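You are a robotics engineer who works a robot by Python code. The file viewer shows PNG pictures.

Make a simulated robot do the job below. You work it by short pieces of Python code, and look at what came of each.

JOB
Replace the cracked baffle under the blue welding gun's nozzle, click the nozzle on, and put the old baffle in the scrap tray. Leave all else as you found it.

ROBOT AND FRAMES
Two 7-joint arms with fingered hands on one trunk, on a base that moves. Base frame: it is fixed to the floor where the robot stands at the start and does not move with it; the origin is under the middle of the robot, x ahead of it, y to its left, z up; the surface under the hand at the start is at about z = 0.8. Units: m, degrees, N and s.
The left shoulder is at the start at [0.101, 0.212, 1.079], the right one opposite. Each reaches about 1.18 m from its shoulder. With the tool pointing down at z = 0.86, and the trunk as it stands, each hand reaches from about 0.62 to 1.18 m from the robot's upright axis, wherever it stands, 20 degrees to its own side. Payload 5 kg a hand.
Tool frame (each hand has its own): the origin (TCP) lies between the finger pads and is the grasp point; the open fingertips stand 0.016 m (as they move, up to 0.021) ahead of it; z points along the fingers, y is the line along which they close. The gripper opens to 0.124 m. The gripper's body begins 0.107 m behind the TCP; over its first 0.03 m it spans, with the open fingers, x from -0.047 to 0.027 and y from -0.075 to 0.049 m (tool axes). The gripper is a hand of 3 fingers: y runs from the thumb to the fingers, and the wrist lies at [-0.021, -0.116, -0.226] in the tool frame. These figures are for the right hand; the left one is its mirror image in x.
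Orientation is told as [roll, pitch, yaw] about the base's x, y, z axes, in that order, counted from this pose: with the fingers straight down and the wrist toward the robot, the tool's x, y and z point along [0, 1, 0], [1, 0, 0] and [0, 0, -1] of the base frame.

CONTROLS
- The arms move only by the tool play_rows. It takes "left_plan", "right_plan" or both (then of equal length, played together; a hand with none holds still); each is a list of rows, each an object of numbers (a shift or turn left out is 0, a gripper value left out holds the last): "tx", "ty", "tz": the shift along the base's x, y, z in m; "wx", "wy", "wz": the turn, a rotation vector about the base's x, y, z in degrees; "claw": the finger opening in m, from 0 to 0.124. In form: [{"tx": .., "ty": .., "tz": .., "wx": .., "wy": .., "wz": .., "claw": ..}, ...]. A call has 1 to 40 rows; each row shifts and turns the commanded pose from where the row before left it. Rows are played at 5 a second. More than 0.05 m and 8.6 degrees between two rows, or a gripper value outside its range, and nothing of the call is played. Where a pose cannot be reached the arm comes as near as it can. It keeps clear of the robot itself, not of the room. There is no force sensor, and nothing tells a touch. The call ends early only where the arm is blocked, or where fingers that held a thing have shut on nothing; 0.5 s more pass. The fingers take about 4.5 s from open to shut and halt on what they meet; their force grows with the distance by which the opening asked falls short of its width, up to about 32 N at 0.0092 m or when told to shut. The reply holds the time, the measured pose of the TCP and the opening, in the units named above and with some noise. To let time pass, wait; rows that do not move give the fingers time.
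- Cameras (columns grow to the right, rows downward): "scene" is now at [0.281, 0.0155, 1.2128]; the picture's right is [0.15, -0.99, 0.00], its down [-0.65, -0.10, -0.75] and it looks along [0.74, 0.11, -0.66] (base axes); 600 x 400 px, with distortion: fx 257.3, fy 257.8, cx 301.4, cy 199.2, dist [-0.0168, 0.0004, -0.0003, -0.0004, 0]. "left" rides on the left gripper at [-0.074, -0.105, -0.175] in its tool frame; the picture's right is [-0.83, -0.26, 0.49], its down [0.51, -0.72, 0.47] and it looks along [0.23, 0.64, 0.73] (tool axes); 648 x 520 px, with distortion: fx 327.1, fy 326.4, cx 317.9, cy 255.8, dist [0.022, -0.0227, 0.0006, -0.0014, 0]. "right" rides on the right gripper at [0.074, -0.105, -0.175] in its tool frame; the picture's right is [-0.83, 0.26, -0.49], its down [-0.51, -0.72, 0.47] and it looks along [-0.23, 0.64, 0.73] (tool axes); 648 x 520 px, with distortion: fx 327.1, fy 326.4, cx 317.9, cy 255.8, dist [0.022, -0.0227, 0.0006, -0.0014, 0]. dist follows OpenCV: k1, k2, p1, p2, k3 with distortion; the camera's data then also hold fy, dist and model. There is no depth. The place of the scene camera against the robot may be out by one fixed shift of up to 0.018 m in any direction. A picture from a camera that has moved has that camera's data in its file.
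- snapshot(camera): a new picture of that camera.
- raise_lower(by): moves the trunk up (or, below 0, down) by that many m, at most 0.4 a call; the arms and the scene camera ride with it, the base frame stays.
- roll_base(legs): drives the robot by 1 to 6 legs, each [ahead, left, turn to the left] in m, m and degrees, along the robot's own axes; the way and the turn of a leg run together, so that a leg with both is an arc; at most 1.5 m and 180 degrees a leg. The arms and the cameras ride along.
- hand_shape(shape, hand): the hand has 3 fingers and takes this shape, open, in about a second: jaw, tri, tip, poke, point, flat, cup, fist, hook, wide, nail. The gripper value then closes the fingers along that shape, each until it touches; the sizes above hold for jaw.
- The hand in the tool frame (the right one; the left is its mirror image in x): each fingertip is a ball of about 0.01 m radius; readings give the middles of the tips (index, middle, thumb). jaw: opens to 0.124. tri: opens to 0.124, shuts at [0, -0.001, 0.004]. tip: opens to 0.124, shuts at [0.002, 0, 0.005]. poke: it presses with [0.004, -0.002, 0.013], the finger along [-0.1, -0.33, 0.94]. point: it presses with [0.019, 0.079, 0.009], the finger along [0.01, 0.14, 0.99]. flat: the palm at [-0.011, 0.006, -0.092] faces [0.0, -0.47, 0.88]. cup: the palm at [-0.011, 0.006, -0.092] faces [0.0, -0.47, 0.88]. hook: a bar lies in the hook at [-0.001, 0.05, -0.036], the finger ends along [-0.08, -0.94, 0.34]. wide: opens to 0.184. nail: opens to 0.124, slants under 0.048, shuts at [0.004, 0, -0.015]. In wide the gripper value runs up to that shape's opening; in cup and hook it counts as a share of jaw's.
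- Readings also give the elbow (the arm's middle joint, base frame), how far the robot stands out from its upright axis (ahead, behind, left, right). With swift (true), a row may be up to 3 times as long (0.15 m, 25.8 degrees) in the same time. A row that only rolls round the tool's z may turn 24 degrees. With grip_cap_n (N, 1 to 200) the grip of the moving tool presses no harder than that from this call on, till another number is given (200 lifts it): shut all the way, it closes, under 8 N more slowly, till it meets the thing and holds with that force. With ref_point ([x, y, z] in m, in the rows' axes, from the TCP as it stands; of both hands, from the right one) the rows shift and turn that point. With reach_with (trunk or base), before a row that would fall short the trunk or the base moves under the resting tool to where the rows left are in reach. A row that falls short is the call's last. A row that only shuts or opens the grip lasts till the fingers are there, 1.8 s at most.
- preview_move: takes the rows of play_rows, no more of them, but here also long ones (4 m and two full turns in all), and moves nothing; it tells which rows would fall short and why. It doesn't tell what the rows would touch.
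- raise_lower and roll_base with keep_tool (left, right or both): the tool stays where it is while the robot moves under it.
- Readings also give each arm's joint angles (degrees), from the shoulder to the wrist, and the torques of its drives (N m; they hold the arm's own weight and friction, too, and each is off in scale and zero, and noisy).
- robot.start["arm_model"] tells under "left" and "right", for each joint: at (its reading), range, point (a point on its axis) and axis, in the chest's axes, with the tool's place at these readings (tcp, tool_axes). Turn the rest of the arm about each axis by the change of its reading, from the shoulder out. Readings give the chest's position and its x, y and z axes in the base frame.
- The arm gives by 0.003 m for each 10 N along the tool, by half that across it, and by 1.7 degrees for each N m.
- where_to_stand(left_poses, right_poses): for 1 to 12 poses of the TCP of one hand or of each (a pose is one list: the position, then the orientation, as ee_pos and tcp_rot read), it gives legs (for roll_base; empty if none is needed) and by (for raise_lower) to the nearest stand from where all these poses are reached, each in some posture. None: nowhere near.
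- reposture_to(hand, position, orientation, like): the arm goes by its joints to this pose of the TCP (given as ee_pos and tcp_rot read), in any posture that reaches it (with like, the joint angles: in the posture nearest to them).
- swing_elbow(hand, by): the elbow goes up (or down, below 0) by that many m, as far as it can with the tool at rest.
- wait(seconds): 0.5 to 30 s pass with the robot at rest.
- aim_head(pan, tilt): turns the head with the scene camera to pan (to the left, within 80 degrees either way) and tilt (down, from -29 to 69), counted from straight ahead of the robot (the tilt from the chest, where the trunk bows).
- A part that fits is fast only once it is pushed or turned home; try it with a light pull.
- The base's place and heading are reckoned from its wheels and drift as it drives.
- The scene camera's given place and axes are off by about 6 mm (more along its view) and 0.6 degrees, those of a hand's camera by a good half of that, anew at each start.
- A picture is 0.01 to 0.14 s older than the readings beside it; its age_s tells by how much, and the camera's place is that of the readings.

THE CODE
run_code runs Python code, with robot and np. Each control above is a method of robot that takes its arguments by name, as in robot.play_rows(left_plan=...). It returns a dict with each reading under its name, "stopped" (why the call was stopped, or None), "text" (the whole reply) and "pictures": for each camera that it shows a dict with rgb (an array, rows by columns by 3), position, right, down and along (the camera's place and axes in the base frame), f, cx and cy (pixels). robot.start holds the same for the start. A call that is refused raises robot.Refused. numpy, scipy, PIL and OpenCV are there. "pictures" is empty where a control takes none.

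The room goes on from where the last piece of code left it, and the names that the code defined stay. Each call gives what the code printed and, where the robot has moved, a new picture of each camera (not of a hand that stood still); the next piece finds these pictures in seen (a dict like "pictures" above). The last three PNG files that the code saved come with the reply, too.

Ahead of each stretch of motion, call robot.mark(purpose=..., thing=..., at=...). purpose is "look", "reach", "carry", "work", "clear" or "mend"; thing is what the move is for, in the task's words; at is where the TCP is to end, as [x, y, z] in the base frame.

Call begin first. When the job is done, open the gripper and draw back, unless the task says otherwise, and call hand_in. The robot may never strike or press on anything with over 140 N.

Request:
begin()

```text
The code runs in /workdir/runs/start0.
clock: 0.0
left_ee_pos: [0.6175, 0.3743, 1.185]
left_tcp_rot: [0.0, 0.0, 0.0]
left_gripper_width: 0.124
left_shape: jaw
left_fingertips: [[-0.0084, 0.0713, 0.0041], [0.0158, 0.0713, 0.005], [-0.0004, -0.0721, 0.0019]]
left_joint angles: [116.1, 61.6, -27.3, 115.5, 78.1, -115.2, 39.5]
left_joint torques: [28.23, 5.4, 12.48, -1.96, -0.65, 1.05, 0.11]
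left_elbow: [0.3476, 0.6253, 1.0655]
right_ee_pos: [0.7977, -0.2378, 1.1502]
right_tcp_rot: [0.0, -0.2, 0.0]
right_gripper_width: 0.1238
right_shape: jaw
right_fingertips: [[0.009, 0.0713, 0.0043], [-0.0165, 0.0721, 0.0049], [0.0004, -0.0718, 0.0029]]
right_joint angles: [125.6, 44.0, -50.0, 98.6, -115.0, 104.1, -138.0]
right_joint torques: [44.69, 3.47, 14.42, 2.35, -0.76, -0.93, 0.48]
right_elbow: [0.4642, -0.5249, 1.0971]
trunk travel left (down, up): [-0.267, 0.296]
robot x, y, heading: [0.0003, -0.0016, 0.1]
stands out: [0.893, 0.298, 0.721, 0.621]
chest position: [0.085, -0.0002, 1.0907]
chest axes: [[0.8034, 0.0, -0.5954], [0.0, 1.0, 0.0], [0.5954, 0.0, 0.8034]]
head pan, tilt: [8.7, 41.2]
at 0 s; pictures: scene, right, left
```

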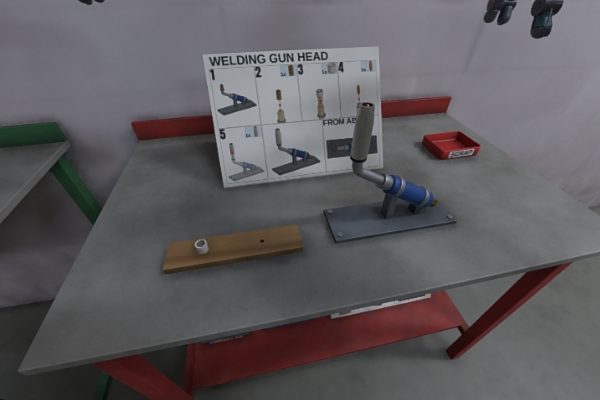

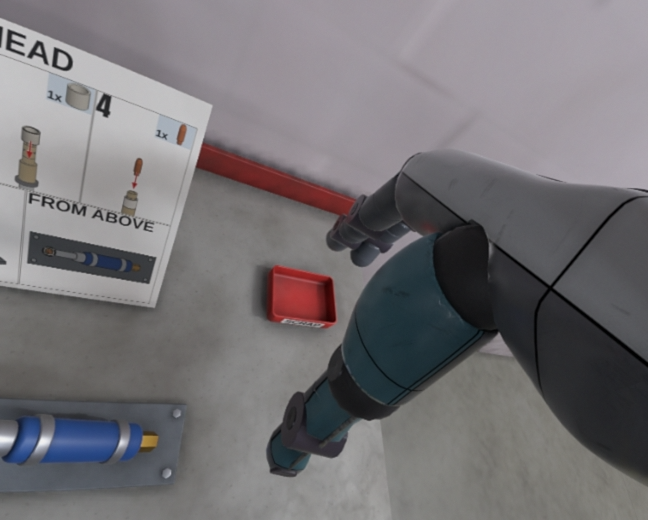

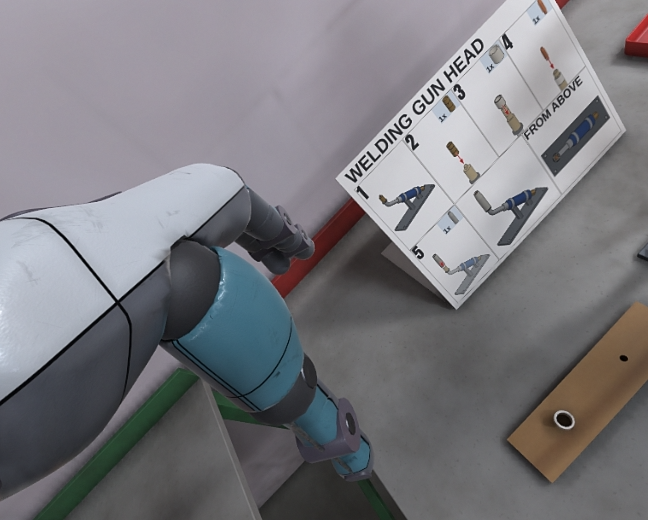

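```python
from PIL import Image
import cv2, json
print(robot.start.keys())
P=robot.start['pictures']
for k,v in P.items():
    print(k,{a:b for a,b in v.items() if a!='rgb'})
def crop(p,box,s,name):
    im=Image.fromarray(p['rgb']).crop(box)
    im=im.resize((int(im.width*s),int(im.height*s)),Image.LANCZOS); im.save(name)
crop(P['scene'],(190,35,470,255),4.5,'a.png')
crop(P['right'],(0,20,230,320),4,'b.png')
crop(P['left'],(330,0,640,320),4,'c.png')
print(json.dumps(robot.start['arm_model']))
```

```text
dict_keys(['stopped', 'text', 'clock', 'left_ee_pos', 'left_tcp_rot', 'left_gripper_width', 'left_shape', 'left_fingertips', 'left_joint angles', 'left_joint torques', 'left_elbow', 'right_ee_pos', 'right_tcp_rot', 'right_gripper_width', 'right_shape', 'right_fingertips', 'right_joint angles', 'right_joint torques', 'right_elbow', 'trunk travel left (down, up)', 'robot x, y, heading', 'stands out', 'chest position', 'chest axes', 'head pan, tilt', 'pictures', 'arm_model'])
scene {'position': array([0.281 , 0.0155, 1.2128]), 'right': array([ 0.1511, -0.9885,  0.    ]), 'down': array([-0.651 , -0.0995, -0.7525]), 'along': array([ 0.7439,  0.1137, -0.6586]), 'f': 257.3, 'cx': 301.4, 'cy': 199.2, 'fy': 257.8, 'dist': array([-0.0168,  0.0004, -0.0003, -0.0004,  0.    ]), 'model': 'radial', 'age_s': 0.028}
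right {'position': array([ 0.692 , -0.1644,  1.3255]), 'right': array([ 0.2613, -0.8298,  0.4931]), 'down': array([-0.7213, -0.5072, -0.4716]), 'along': array([ 0.6414, -0.2324, -0.7311]), 'f': 327.1, 'cx': 317.9, 'cy': 255.8, 'fy': 326.4, 'dist': array([ 0.022 , -0.0227,  0.0006, -0.0014,  0.    ]), 'model': 'radial', 'age_s': 0.057}
left {'position': array([0.5121, 0.3018, 1.3594]), 'right': array([-0.261 , -0.831 , -0.4912]), 'down': array([-0.7222,  0.5057, -0.4719]), 'along': array([ 0.6405,  0.2316, -0.7321]), 'f': 327.1, 'cx': 317.9, 'cy': 255.8, 'fy': 326.4, 'dist': array([ 0.022 , -0.0227,  0.0006, -0.0014,  0.    ]), 'model': 'radial', 'age_s': 0.048}
{"left": {"at": [116.05, 61.56, -27.27, 115.48, 78.14, -115.17, 39.49], "range": [[-66.0, 170.0], [-23.0, 147.0], [-147.0, 147.0], [2.0, 144.0], [-164.0, 164.0], [-115.0, 115.0], [-172.0, 172.0]], "point": [[0.02, 0.1279, 0.0], [0.02, 0.2117, 0.0], [0.0814, 0.3379, 0.03], [0.2236, 0.6246, 0.1351], [0.2074, 0.5684, 0.2687], [0.1444, 0.3957, 0.5061], [0.1972, 0.3957, 0.4905]], "axis": [[0.0, -1.0, 0.0], [-0.4392, 0.0, 0.8984], [-0.4278, -0.8793, -0.2092], [0.9034, -0.4233, -0.0683], [0.2097, 0.5753, -0.7906], [-0.1803, -0.772, -0.6095], [-0.959, 0.0001, 0.2835]], "slides": [false, false, false, false, false, false, false], "tcp": [0.3717, 0.3743, 0.3938], "tool_axes": [[0.0, 1.0, -0.0004], [0.8036, 0.0002, 0.5952], [0.5952, -0.0003, -0.8036]]}, "right": {"at": [125.63, 44.02, -49.98, 98.65, -115.02, 104.14, -137.98], "range": [[-66.0, 170.0], [-23.0, 147.0], [-147.0, 147.0], [2.0, 144.0], [-164.0, 164.0], [-115.0, 115.0], [-172.0, 172.0]], "point": [[0.02, -0.128, 0.0], [0.02, -0.2117, 0.0], [0.1039, -0.3115, 0.0601], [0.3017, -0.5244, 0.2303], [0.3184, -0.4544, 0.3571], [0.3092, -0.2595, 0.5854], [0.362, -0.2595, 0.5698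]], "axis": [[0.0, -1.0, 0.0], [0.5826, 0.0, -0.8128], [0.5845, -0.6949, 0.4189], [-0.8093, -0.4624, 0.3621], [-0.0306, 0.649, 0.7602], [-0.1893, 0.743, -0.6419], [0.9592, 0.0, -0.2828]], "slides": [false, false, false, false, false, false, false], "tcp": [0.5366, -0.2381, 0.4733], "tool_axes": [[0.0, 1.0, 0.0002], [0.8031, -0.0001, 0.5959], [0.5959, 0.0001, -0.8031]]}}
at 0 s; pictures: a.png, b.png, c.png
```

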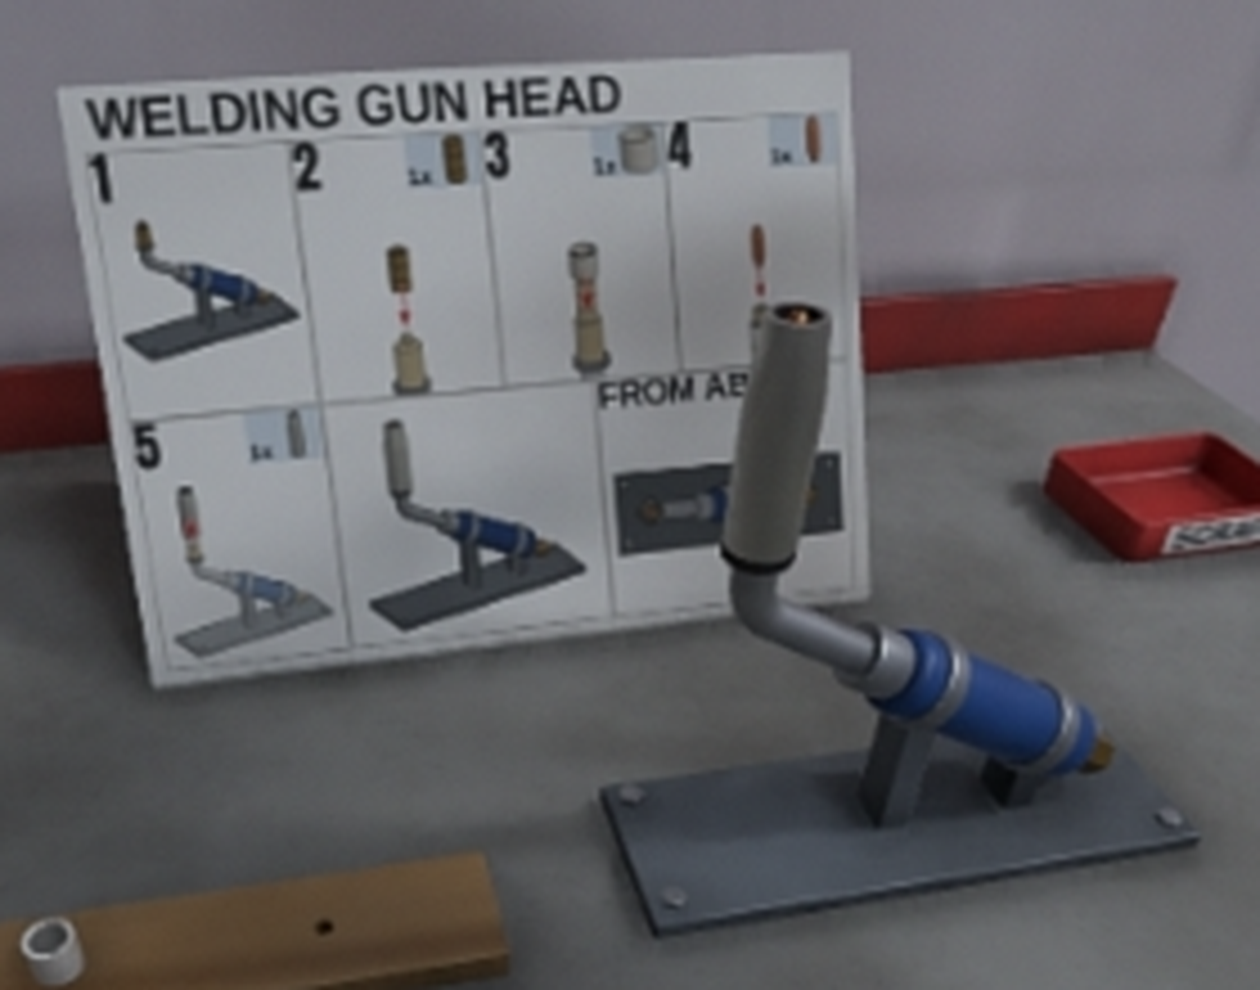

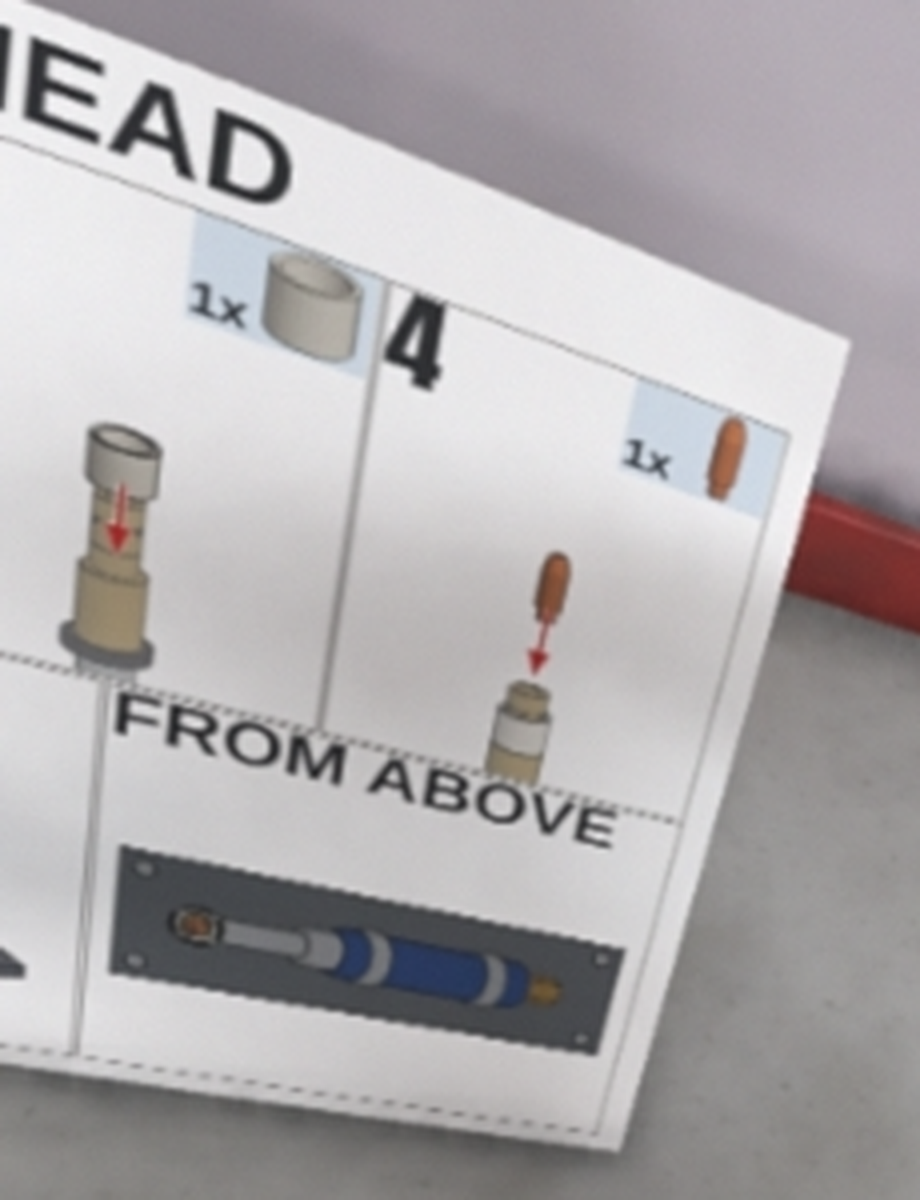

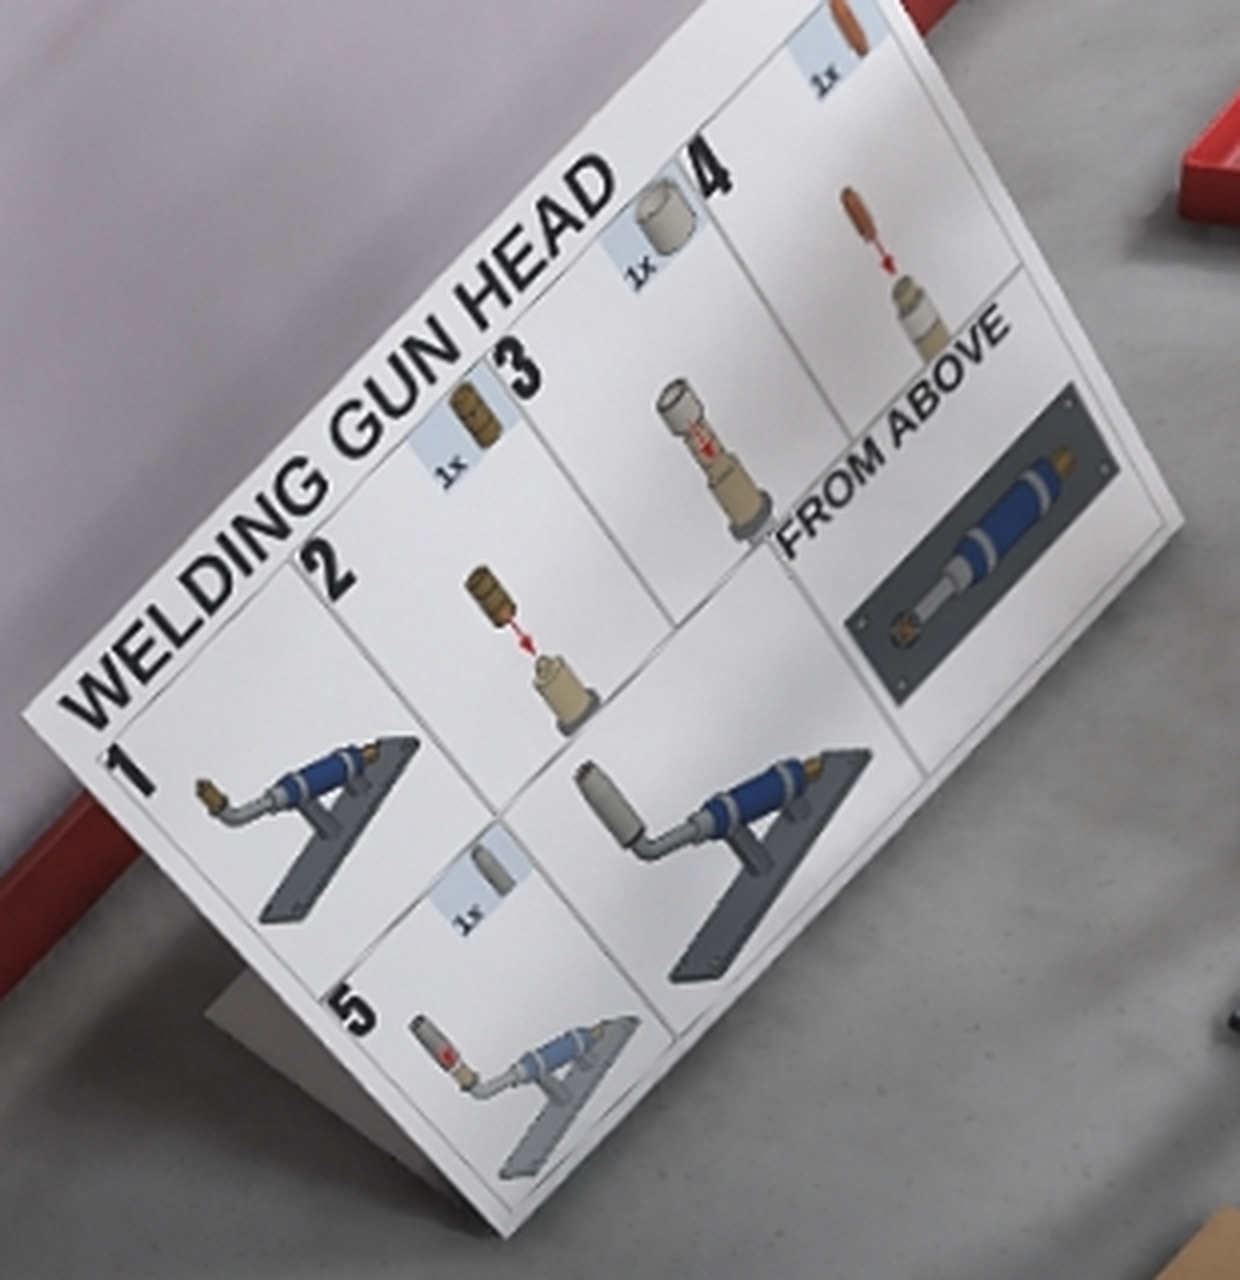

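```python
from scipy.spatial.transform import Rotation as Rot
from scipy.optimize import least_squares
def snap(cam,n=6):
    acc=None; ps=[]
    for i in range(n):
        r=robot.snapshot(camera=cam); p=r['pictures'][cam]; ps.append(p)
    q=dict(ps[-1]); q['rgb']=np.clip(np.mean([x['rgb'].astype(float) for x in ps],0)+.5,0,255).astype(np.uint8)
    for k in ['position','right','down','along']:
        q[k]=np.mean([x[k] for x in ps],0)
    q['all']=[{k:x[k] for k in ['position','right','down','along']} for x in ps]
    q['r']={k:v for k,v in r.items() if k!='pictures'}
    return q
def Kof(p): return np.array([[p['f'],0,p['cx']],[0,p['fy'],p['cy']],[0,0,1.]])
def Rof(p): return np.array([p['right'],p['down'],p['along']]).T
def ray(p,uv):
    n=cv2.undistortPoints(np.array([[uv]],float),Kof(p),np.array(p['dist'],float))[0,0]
    d=Rof(p)@np.array([n[0],n[1],1.]); return np.array(p['position'],float),d/np.linalg.norm(d)
def proj(p,X):
    X=np.atleast_2d(np.array(X,float)); c=(X-p['position'])@Rof(p)
    uv,_=cv2.projectPoints(c.reshape(-1,1,3),np.zeros(3),np.zeros(3),Kof(p),np.array(p['dist'],float))
    return uv.reshape(-1,2)
def onz(p,uv,z):
    o,d=ray(p,uv); return o+d*(z-o[2])/d[2]
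def tri(*a):
    A=np.zeros((3,3));b=np.zeros(3);rs=[]
    for p,uv in a:
        o,d=ray(p,uv);M=np.eye(3)-np.outer(d,d);A+=M;b+=M@o;rs.append((o,M))
    X=np.linalg.solve(A,b)
    return X,[round(float(np.linalg.norm(M@(X-o))),4) for o,M in rs]
from PIL import ImageDraw
def zoom(p,box,s,name,step=10,gain=1.0,pts=None,grid=True):
    x0,y0,x1,y1=box
    a=np.clip(p['rgb'].astype(float)*gain,0,255).astype(np.uint8)
    im=Image.fromarray(a).crop(box); im=im.resize((int(im.width*s),int(im.height*s)),Image.BICUBIC)
    d=ImageDraw.Draw(im)
    for x in range((x0//step+1)*step,x1,step):
        X=(x-x0+.5)*s; d.line([(X,0),(X,8)],fill=(255,255,0)); d.text((X+2,8),str(x),fill=(255,255,0))
        if grid:
            for y in range((y0//step+1)*step,y1,step):
                Y=(y-y0+.5)*s; d.ellipse([X-1,Y-1,X+1,Y+1],fill=(0,255,255))
    for y in range((y0//step+1)*step,y1,step):
        Y=(y-y0+.5)*s; d.line([(0,Y),(8,Y)],fill=(255,255,0)); d.text((10,Y-5),str(y),fill=(255,255,0))
    if pts is not None:
        for u,v in pts:
            X=(u-x0+.5)*s;Y=(v-y0+.5)*s; d.ellipse([X-1.5,Y-1.5,X+1.5,Y+1.5],fill=(255,0,255))
    im.save(name)
np.set_printoptions(precision=4,suppress=True)
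S0=snap('scene',8);R0=snap('right',8);L0=snap('left',8)
print(S0['r']['text'])
print([x['position'] for x in R0['all']],[x['along'] for x in R0['all']])
zoom(S0,(310,90,490,250),6.5,'a.png',gain=1.5)
zoom(S0,(150,205,320,285),7,'b.png',gain=1.4)
zoom(L0,(495,230,648,490),4.5,'c.png',gain=1.2)
```

```text
taken
[array([ 0.692 , -0.1644,  1.3255]), array([ 0.692 , -0.1644,  1.3255]), array([ 0.692 , -0.1644,  1.3255]), array([ 0.692 , -0.1644,  1.3255]), array([ 0.692 , -0.1644,  1.3255]), array([ 0.692 , -0.1644,  1.3255]), array([ 0.692 , -0.1644,  1.3255]), array([ 0.692 , -0.1644,  1.3255])] [array([ 0.6414, -0.2324, -0.7311]), array([ 0.6414, -0.2324, -0.7311]), array([ 0.6414, -0.2324, -0.7311]), array([ 0.6414, -0.2324, -0.7311]), array([ 0.6414, -0.2324, -0.7311]), array([ 0.6414, -0.2324, -0.7311]), array([ 0.6414, -0.2324, -0.7311]), array([ 0.6414, -0.2324, -0.7311])]
at 0 s; pictures: a.png, b.png, c.png
```

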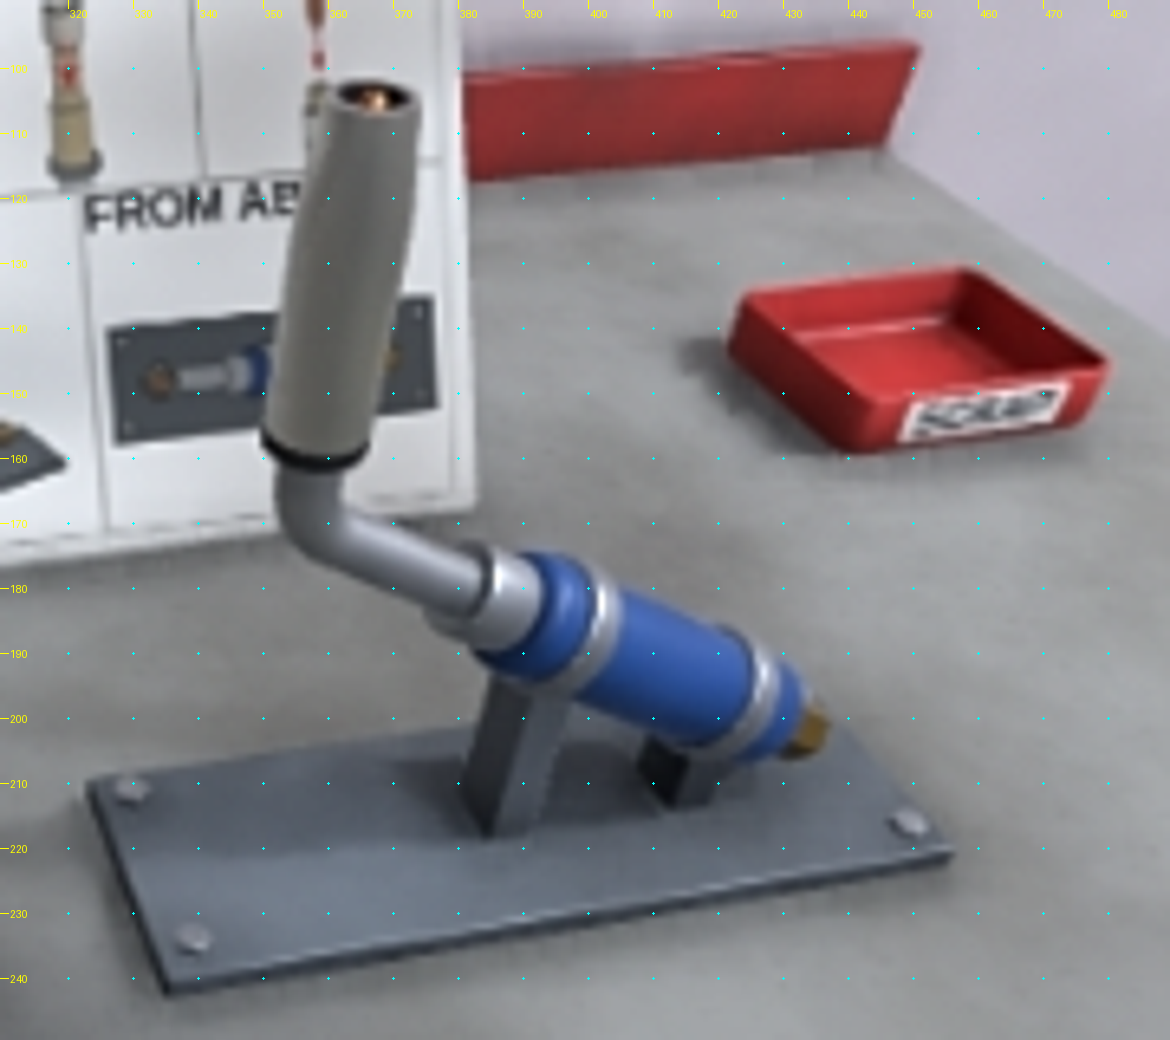

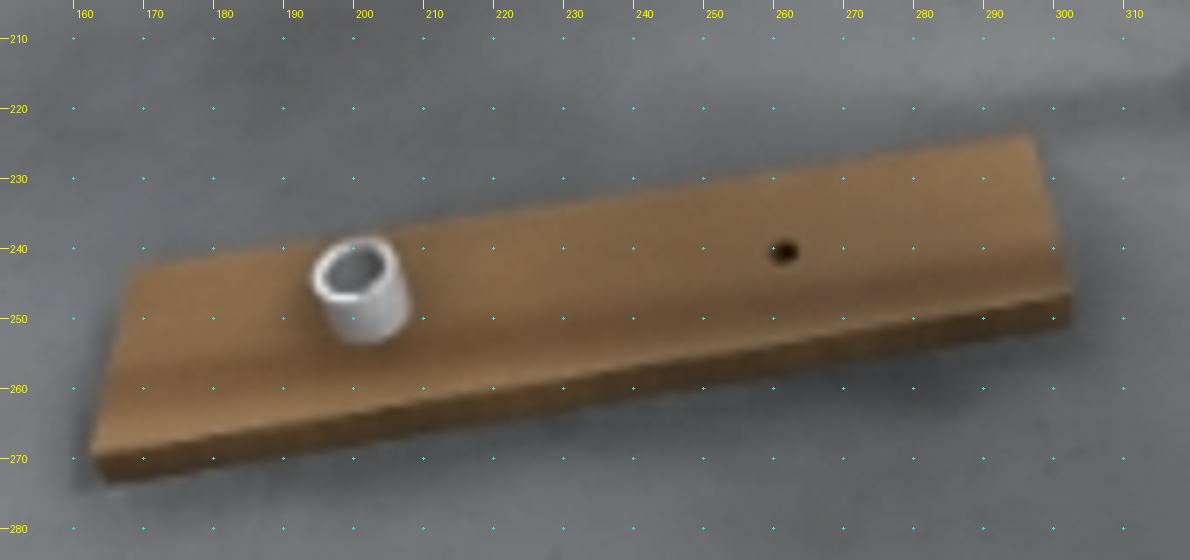

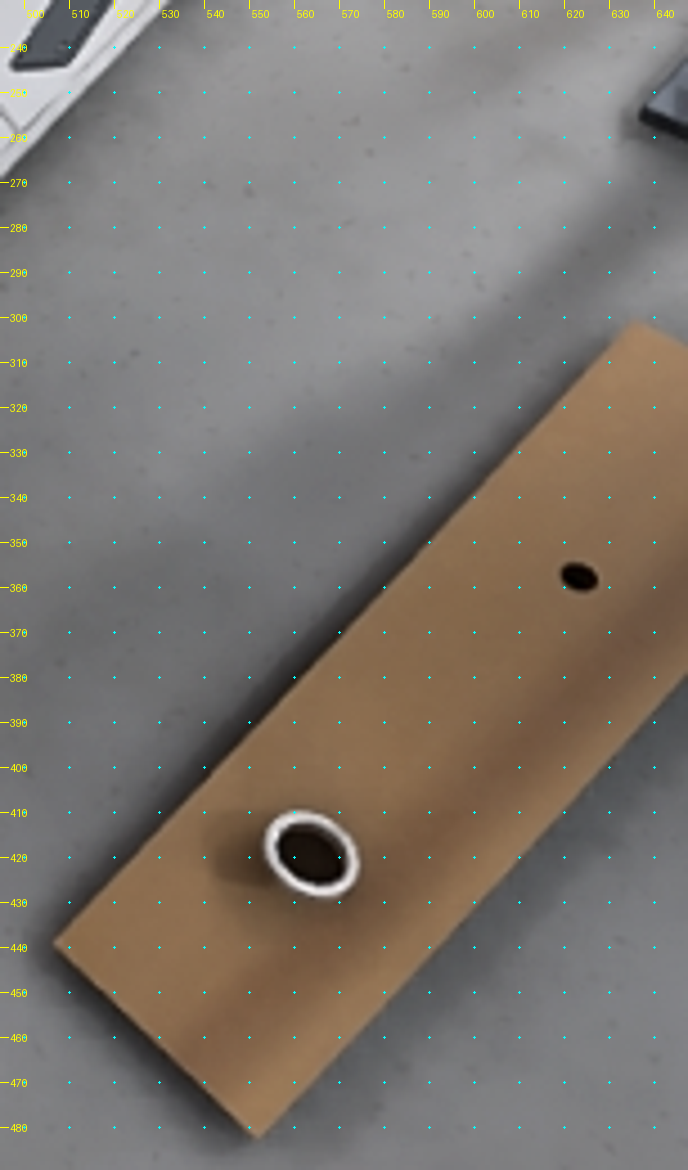

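```python
zoom(R0,(0,380,220,510),5.5,'a.png',gain=1.2)
zoom(R0,(130,80,360,340),4.5,'b.png',gain=1.1)
zoom(S0,(190,35,400,200),5.5,'c.png',gain=1.3)
```

```text
at 0 s; pictures: a.png, b.png, c.png
```

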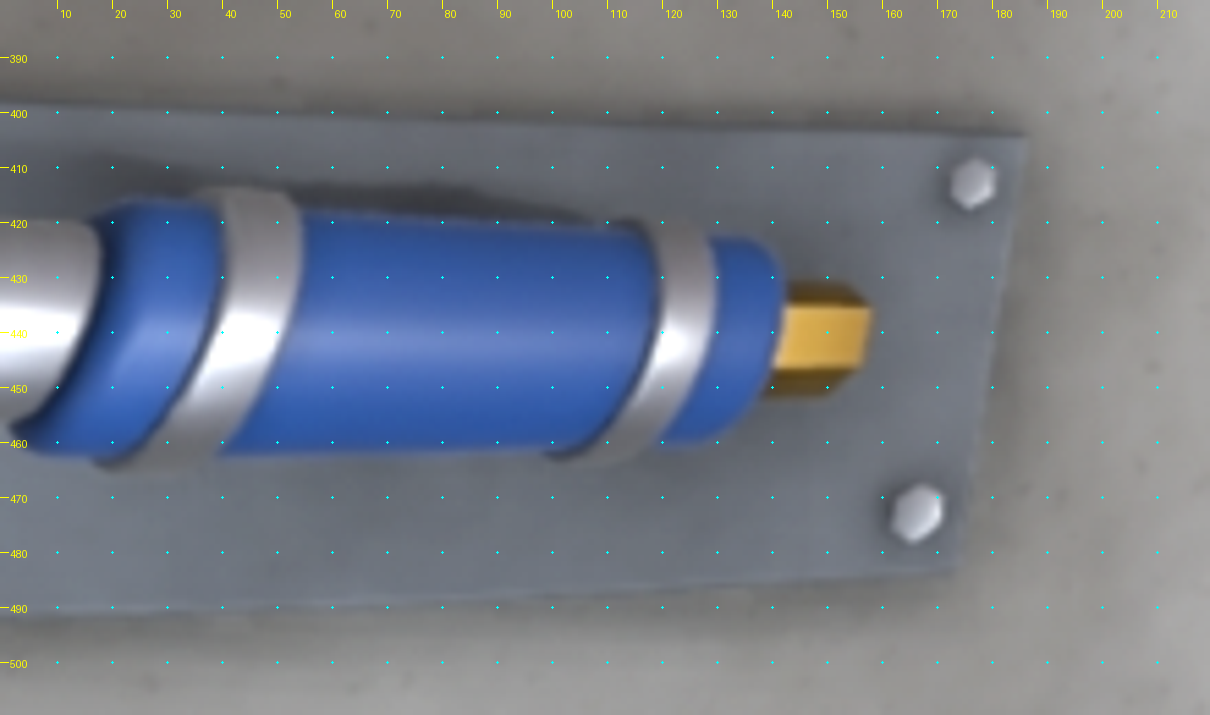

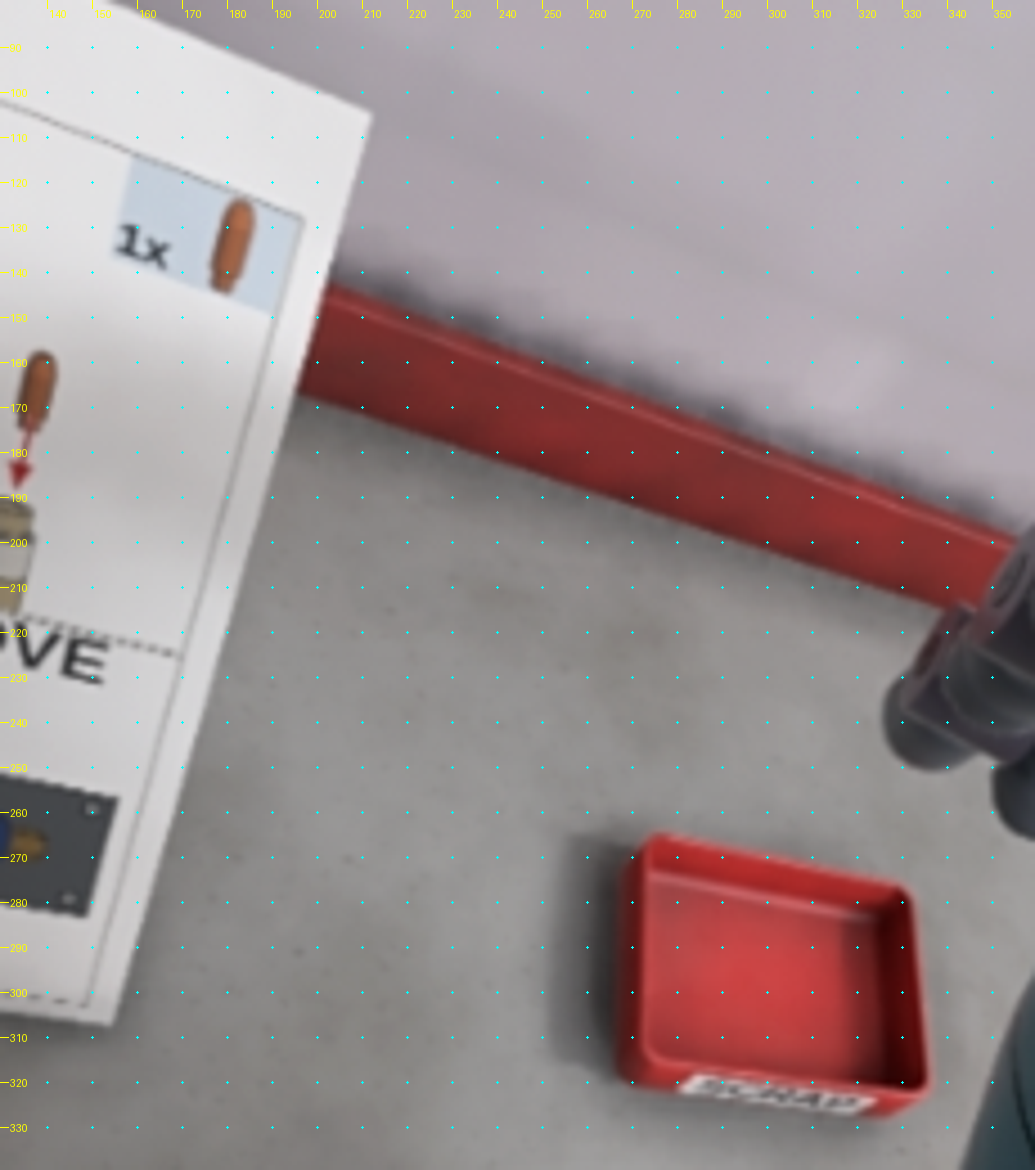

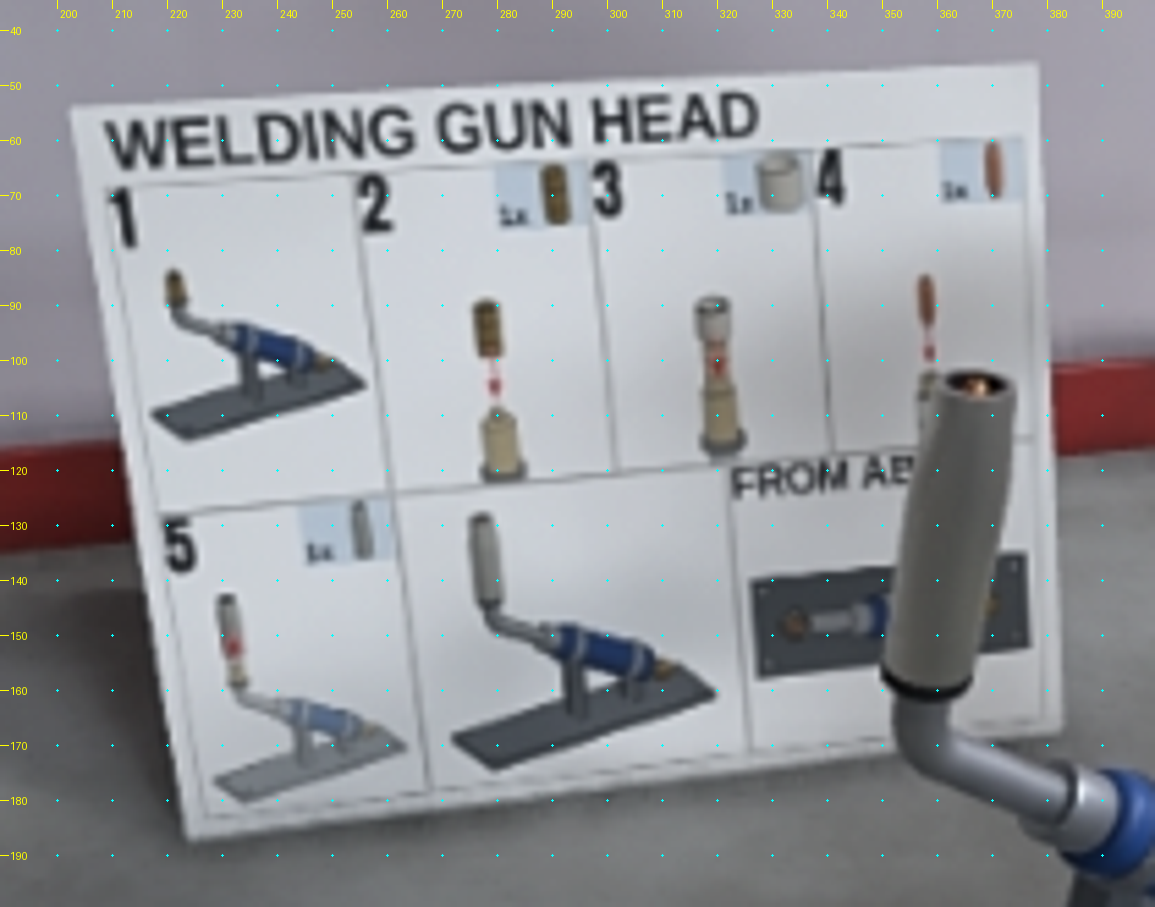

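```python
zoom(L0,(325,150,485,320),6,'a.png',gain=1.1)
zoom(L0,(530,0,648,180),6,'b.png',gain=1.1)
```

```text
at 0 s; pictures: a.png, b.png
```

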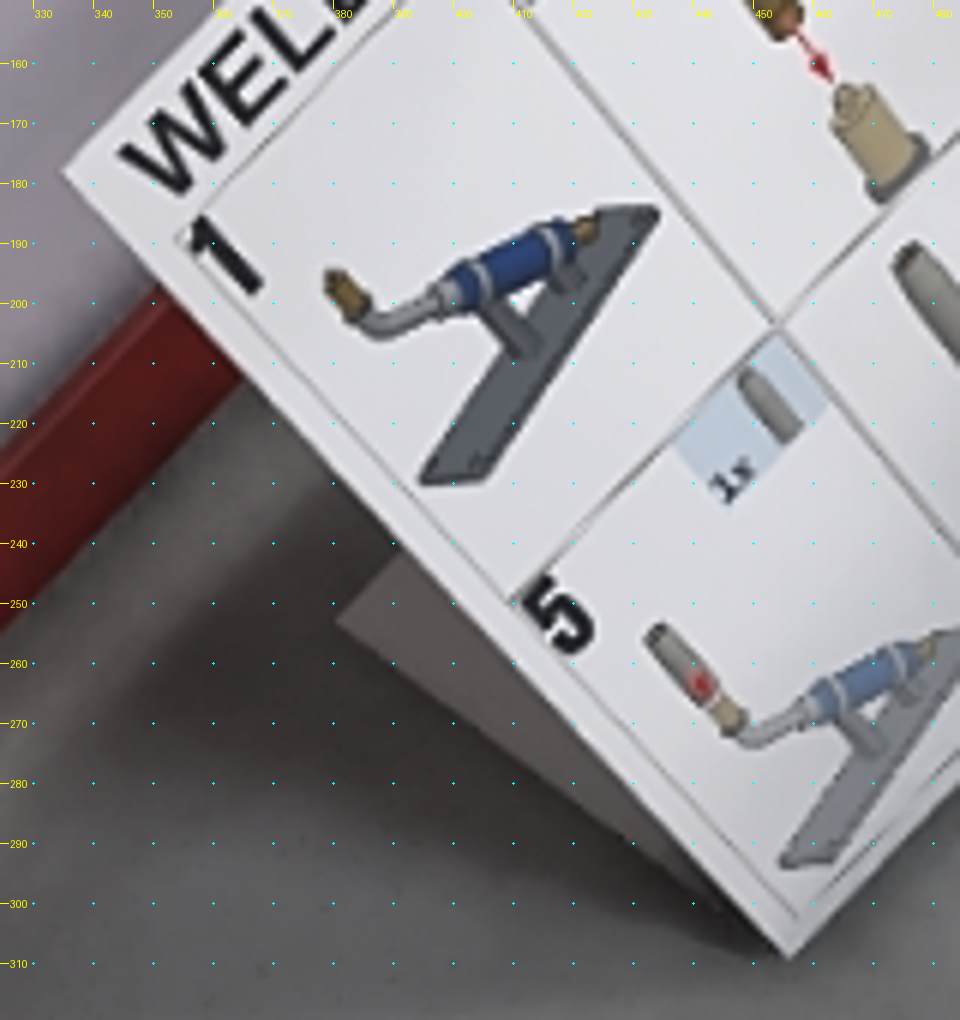

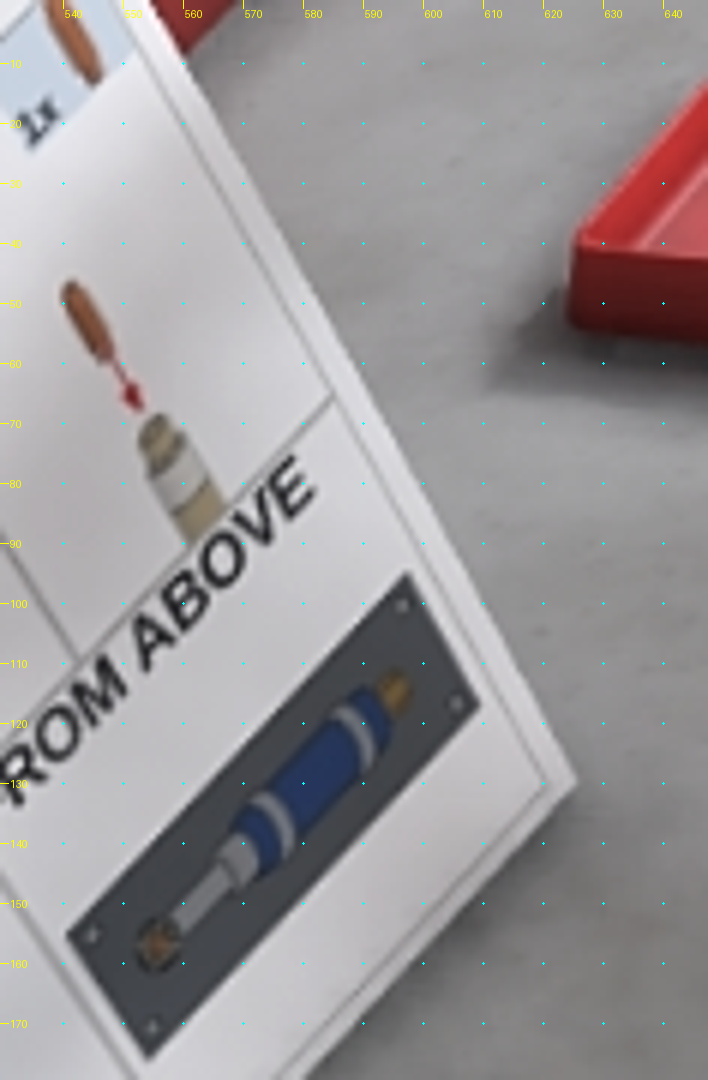

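```python
obs={
'cardTL':{'S':(202.3,53.9),'L':(334.6,178.0)},
'cardBL':{'S':(223.8,187.5),'L':(456.0,309.4)},
'cardTR':{'S':(378.4,45.8),'R':(212.3,105.0)},
'cardBR':{'S':(382.7,167.8),'R':(154.8,307.3),'L':(625.8,129.8)},
'picTR':{'S':(376.2,134.9),'R':(155.8,256.8),'L':(597.5,94.7)},
'picBR':{'S':(377.0,152.1),'R':(148.8,283.2),'L':(609.6,117.0)},
'picTL':{'S':(325.9,139.8),'R':(29.8,231.0),'L':(540.4,155.4)},
'picBL':{'S':(327.2,157.8),'R':(27.0,262.6),'L':(554.0,176.0)},
'boltFR':{'S':(449.4,216.0),'R':(166.4,472.8)},
'plateFR':{'S':(456.2,220.3),'R':(173.3,483.7)},
'plateBL':{'S':(322.7,209.6),'L':(637.3,253.5)},
'hole':{'S':(261.5,240.5),'L':(623.4,357.6)},
'baf':{'S':(200.3,243.0),'L':(563.9,419.2)},
'bdBL':{'S':(168.3,243.0),'L':(506.4,439.0)},
'bdFL':{'S':(162.4,269.6),'L':(552.0,482.6)},
'bdBR':{'S':(296.8,223.4),'L':(635.6,300.4)},
}
C={'S':S0,'R':R0,'L':L0}
for k,o in obs.items(): print(k,*tri(*[(C[c],uv) for c,uv in o.items()]))
def adj(p,x):
    q=dict(p); R=Rof(p); q['position']=p['position']+R@x[:3]; R2=R@Rot.from_rotvec(x[3:6]).as_matrix()
    q['right'],q['down'],q['along']=R2.T; return q
names=list(obs); X0=np.array([tri(*[(C[c],uv) for c,uv in obs[k].items()])[0] for k in names])
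def res(v):
    cs={c:adj(C[c],v[6*i:6*i+6]) for i,c in enumerate('SRL')}; X=v[18:].reshape(-1,3); r=[]
    for k,x in zip(names,X):
        for c,uv in obs[k].items(): r+=list((proj(cs[c],x)[0]-uv)/0.35)
    r+=list(v[0:3]/.009)+list(v[3:6]/np.radians(.45))
    for i in (6,12): r+=list(v[i:i+3]/.0025)+list(v[i+3:i+6]/np.radians(.25))
    Z=dict(zip(names,X[:,2]))
    r+=[(Z[a]-Z[b])/.0005 for a,b in [('cardBL','cardBR'),('cardTL','cardTR'),('plateFR','plateBL'),('hole','bdBL'),('hole','bdFL'),('hole','bdBR')]]
    return np.array(r)
s=least_squares(res,np.r_[np.zeros(18),X0.ravel()],x_scale=0.01)
print(s.cost,s.x[:18].reshape(3,6))
for k,x in zip(names,s.x[18:].reshape(-1,3)): print(k,x)
cal={c:s.x[6*i:6*i+6] for i,c in enumerate('SRL')}
Sa,Ra,La=[adj(C[c],cal[c]) for c in 'SRL']
W=dict(zip(names,s.x[18:].reshape(-1,3)))
zp=W['plateFR'][2]
pl=[onz(Sa,(322.7,209.6),zp),onz(Sa,(335.2,241.2),zp),onz(Ra,(173.3,483.7),zp),onz(Ra,(186.3,404.3),zp)]
print(np.array(pl))
a=(pl[0]+pl[1])/2;b=(pl[2]+pl[3])/2; n=np.cross(a-b,[0,0,1]);n/=np.linalg.norm(n)
for uv in [(367,104.6),(358.1,157.5)]:
    o,d=ray(Sa,uv);t=(a-o)@n/(d@n);print(o+t*d,t)
for uv in [(274,265),(332,277),(336,322),(272,316)]: print('tray',onz(Ra,uv,.825))
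```

```text
cardTL [0.8643 0.3275 1.0809] [0.0062, 0.0062]
cardBL [0.7342 0.2797 0.8203] [0.0044, 0.0044]
cardTR [ 1.0172 -0.0647  1.0816] [0.0028, 0.0028]
cardBR [ 0.8858 -0.1136  0.8111] [0.0071, 0.0028, 0.0091]
picTR [ 0.9193 -0.0836  0.8884] [0.0079, 0.0029, 0.0096]
picBR [ 0.8983 -0.0914  0.8494] [0.0081, 0.003, 0.01]
picTL [0.8721 0.0448 0.8885] [0.0078, 0.0031, 0.009]
picBL [0.8513 0.0371 0.8492] [0.0074, 0.0031, 0.0086]
boltFR [ 0.7098 -0.2374  0.8278] [0.0, 0.0]
plateFR [ 0.7027 -0.2509  0.824 ] [0.0002, 0.0002]
plateBL [0.6894 0.0353 0.8216] [0.0059, 0.0059]
hole [0.5831 0.143  0.8257] [0.0045, 0.0045]
baf [0.5468 0.2452 0.8443] [0.0034, 0.0034]
bdBL [0.5501 0.3154 0.828 ] [0.0024, 0.0024]
bdFL [0.4951 0.2953 0.8262] [0.0021, 0.0021]
bdBR [0.636  0.0838 0.8263] [0.0057, 0.0057]
7.339822947602713 [[-0.0023  0.0064  0.0064 -0.008   0.0016  0.0004]
 [-0.0021  0.0013  0.0025 -0.002  -0.0004  0.0016]
 [-0.0015 -0.0022 -0.0033  0.0022 -0.0026 -0.0026]]
cardTL [0.8837 0.3335 1.066 ]
cardBL [0.7419 0.2816 0.8028]
cardTR [ 1.03   -0.0628  1.066 ]
cardBR [ 0.8886 -0.1151  0.8028]
picTR [ 0.923  -0.0848  0.88  ]
picBR [ 0.9017 -0.0927  0.8406]
picTL [0.8753 0.0446 0.8802]
picBL [0.8539 0.0367 0.8409]
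boltFR [ 0.7095 -0.2382  0.8134]
plateFR [ 0.7021 -0.252   0.8094]
plateBL [0.6935 0.0322 0.8093]
hole [0.5843 0.1412 0.8143]
baf [0.5474 0.2449 0.8323]
bdBL [0.5513 0.3167 0.8143]
bdFL [0.4948 0.2956 0.8143]
bdBR [0.6385 0.0814 0.8143]
[[ 0.6927  0.0323  0.8094]
 [ 0.608   0.0003  0.8094]
 [ 0.702  -0.2521  0.8094]
 [ 0.7861 -0.2222  0.8094]]
[ 0.6644 -0.0215  1.0574] 0.4119730029404453
[ 0.6644 -0.0217  0.9667] 0.4522629143081494
tray [ 1.0502 -0.2471  0.825 ]
tray [ 1.097  -0.3661  0.825 ]
tray [ 1.0074 -0.4007  0.825 ]
tray [ 0.9554 -0.2813  0.825 ]
at 0 s; pictures: none, as the robot has not moved
```

```python
RT0=np.array([[0,1,0],[1,0,0],[0,0,-1.]]).T
def Rrpy(rpy): return Rot.from_euler('xyz',rpy,degrees=True).as_matrix()@RT0
last=robot.start
cmd={h:[np.array(last[h+'_ee_pos'],float),Rrpy([0,0,0])] for h in ('left','right')}
def rows_from(h,poses,claws=None,start=None):
    p,R=start or cmd[h]; out=[]
    for i,(q,Q) in enumerate(poses):
        d=np.array(q)-p; w=Rot.from_matrix(Q@R.T).as_rotvec(degrees=True)
        r=dict(tx=d[0],ty=d[1],tz=d[2],wx=w[0],wy=w[1],wz=w[2]); r={k:float(v) for k,v in r.items()}
        if claws is not None and claws[i] is not None: r['claw']=float(claws[i])
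        out.append(r); p,R=np.array(q,float),Q
    return out
def prev(h,wps):
    r=robot.preview_move(**{h+'_plan':rows_from(h,[(p,Rrpy(o)) for p,o in wps])})
    return r
for yaw in (-20,-45,-70):
    r=prev('left',[((0.664,-0.02,1.10),(0,0,yaw)),((0.664,-0.02,1.0),(0,0,yaw)),((0.664,-0.02,1.125),(0,0,yaw)),((0.68,0.48,1.14),(0,0,yaw))])
    print(yaw,r['text'])
print(r.keys())
for yaw in (0,20,45,70):
    r=prev('right',[((0.664,-0.02,1.10),(0,0,yaw)),((0.664,-0.02,1.0),(0,0,yaw)),((0.664,-0.02,1.09),(0,0,yaw)),((1.03,-0.32,.95),(0,0,0)),((1.03,-0.32,.83),(0,0,0)),((1.0,-0.32,.95),(0,0,0)),((0.664,-0.02,1.12),(0,0,yaw)),((0.547,0.245,1.0),(0,0,yaw)),((0.547,0.245,.83),(0,0,yaw))])
    print(yaw,r['text'])
for p,uvs,z in [(La,[(553.3,417.5),(574.4,421),(562,409.8),(566,428.7)],.8323)]:
    print([np.linalg.norm(onz(p,uv,z)-W['baf']) for uv in uvs])
zoom(S0,(470,0,590,50),9,'a.png',gain=1.6)
```

```text
-20 every row is in reach
left fingertips at the last pose, as now bent (base frame): [[0.744, 0.447, 1.137], [0.752, 0.471, 1.136], [0.612, 0.505, 1.139]]
-45 every row is in reach
left fingertips at the last pose, as now bent (base frame): [[0.724, 0.423, 1.137], [0.742, 0.441, 1.136], [0.629, 0.531, 1.139]]
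-70 every row is in reach
left fingertips at the last pose, as now bent (base frame): [[0.696, 0.41, 1.137], [0.719, 0.419, 1.136], [0.656, 0.548, 1.139]]
dict_keys(['stopped', 'text', 'every row is in reach', 'left fingertips at the last pose, as now bent (base frame)', 'pictures'])
0 every row is in reach
right fingertips at the last pose, as now bent (base frame): [[0.618, 0.254, 0.827], [0.619, 0.229, 0.826], [0.475, 0.245, 0.829]]
20 every row is in reach
right fingertips at the last pose, as now bent (base frame): [[0.61, 0.277, 0.827], [0.62, 0.254, 0.826], [0.479, 0.22, 0.829]]
45 every row is in reach
right fingertips at the last pose, as now bent (base frame): [[0.591, 0.301, 0.827], [0.609, 0.284, 0.826], [0.496, 0.194, 0.829]]
70 right hand would fall short: row 1, 2, 3, 4, 7, 8 (row 1: joint 7 at its end (1 is at the shoulder); short by 0.028 m and 8.0 degrees; another posture of the arm reaches the last pose; with reach_with the robot looks for a place from which the rows are in reach)
right fingertips at the last pose, as now bent (base frame): [[0.563, 0.314, 0.827], [0.586, 0.307, 0.826], [0.522, 0.177, 0.829]]
[np.float64(0.010714319539987952), np.float64(0.010335004821009028), np.float64(0.010360701094136069), np.float64(0.010547395499635888)]
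at 0 s; pictures: scene, a.png
```

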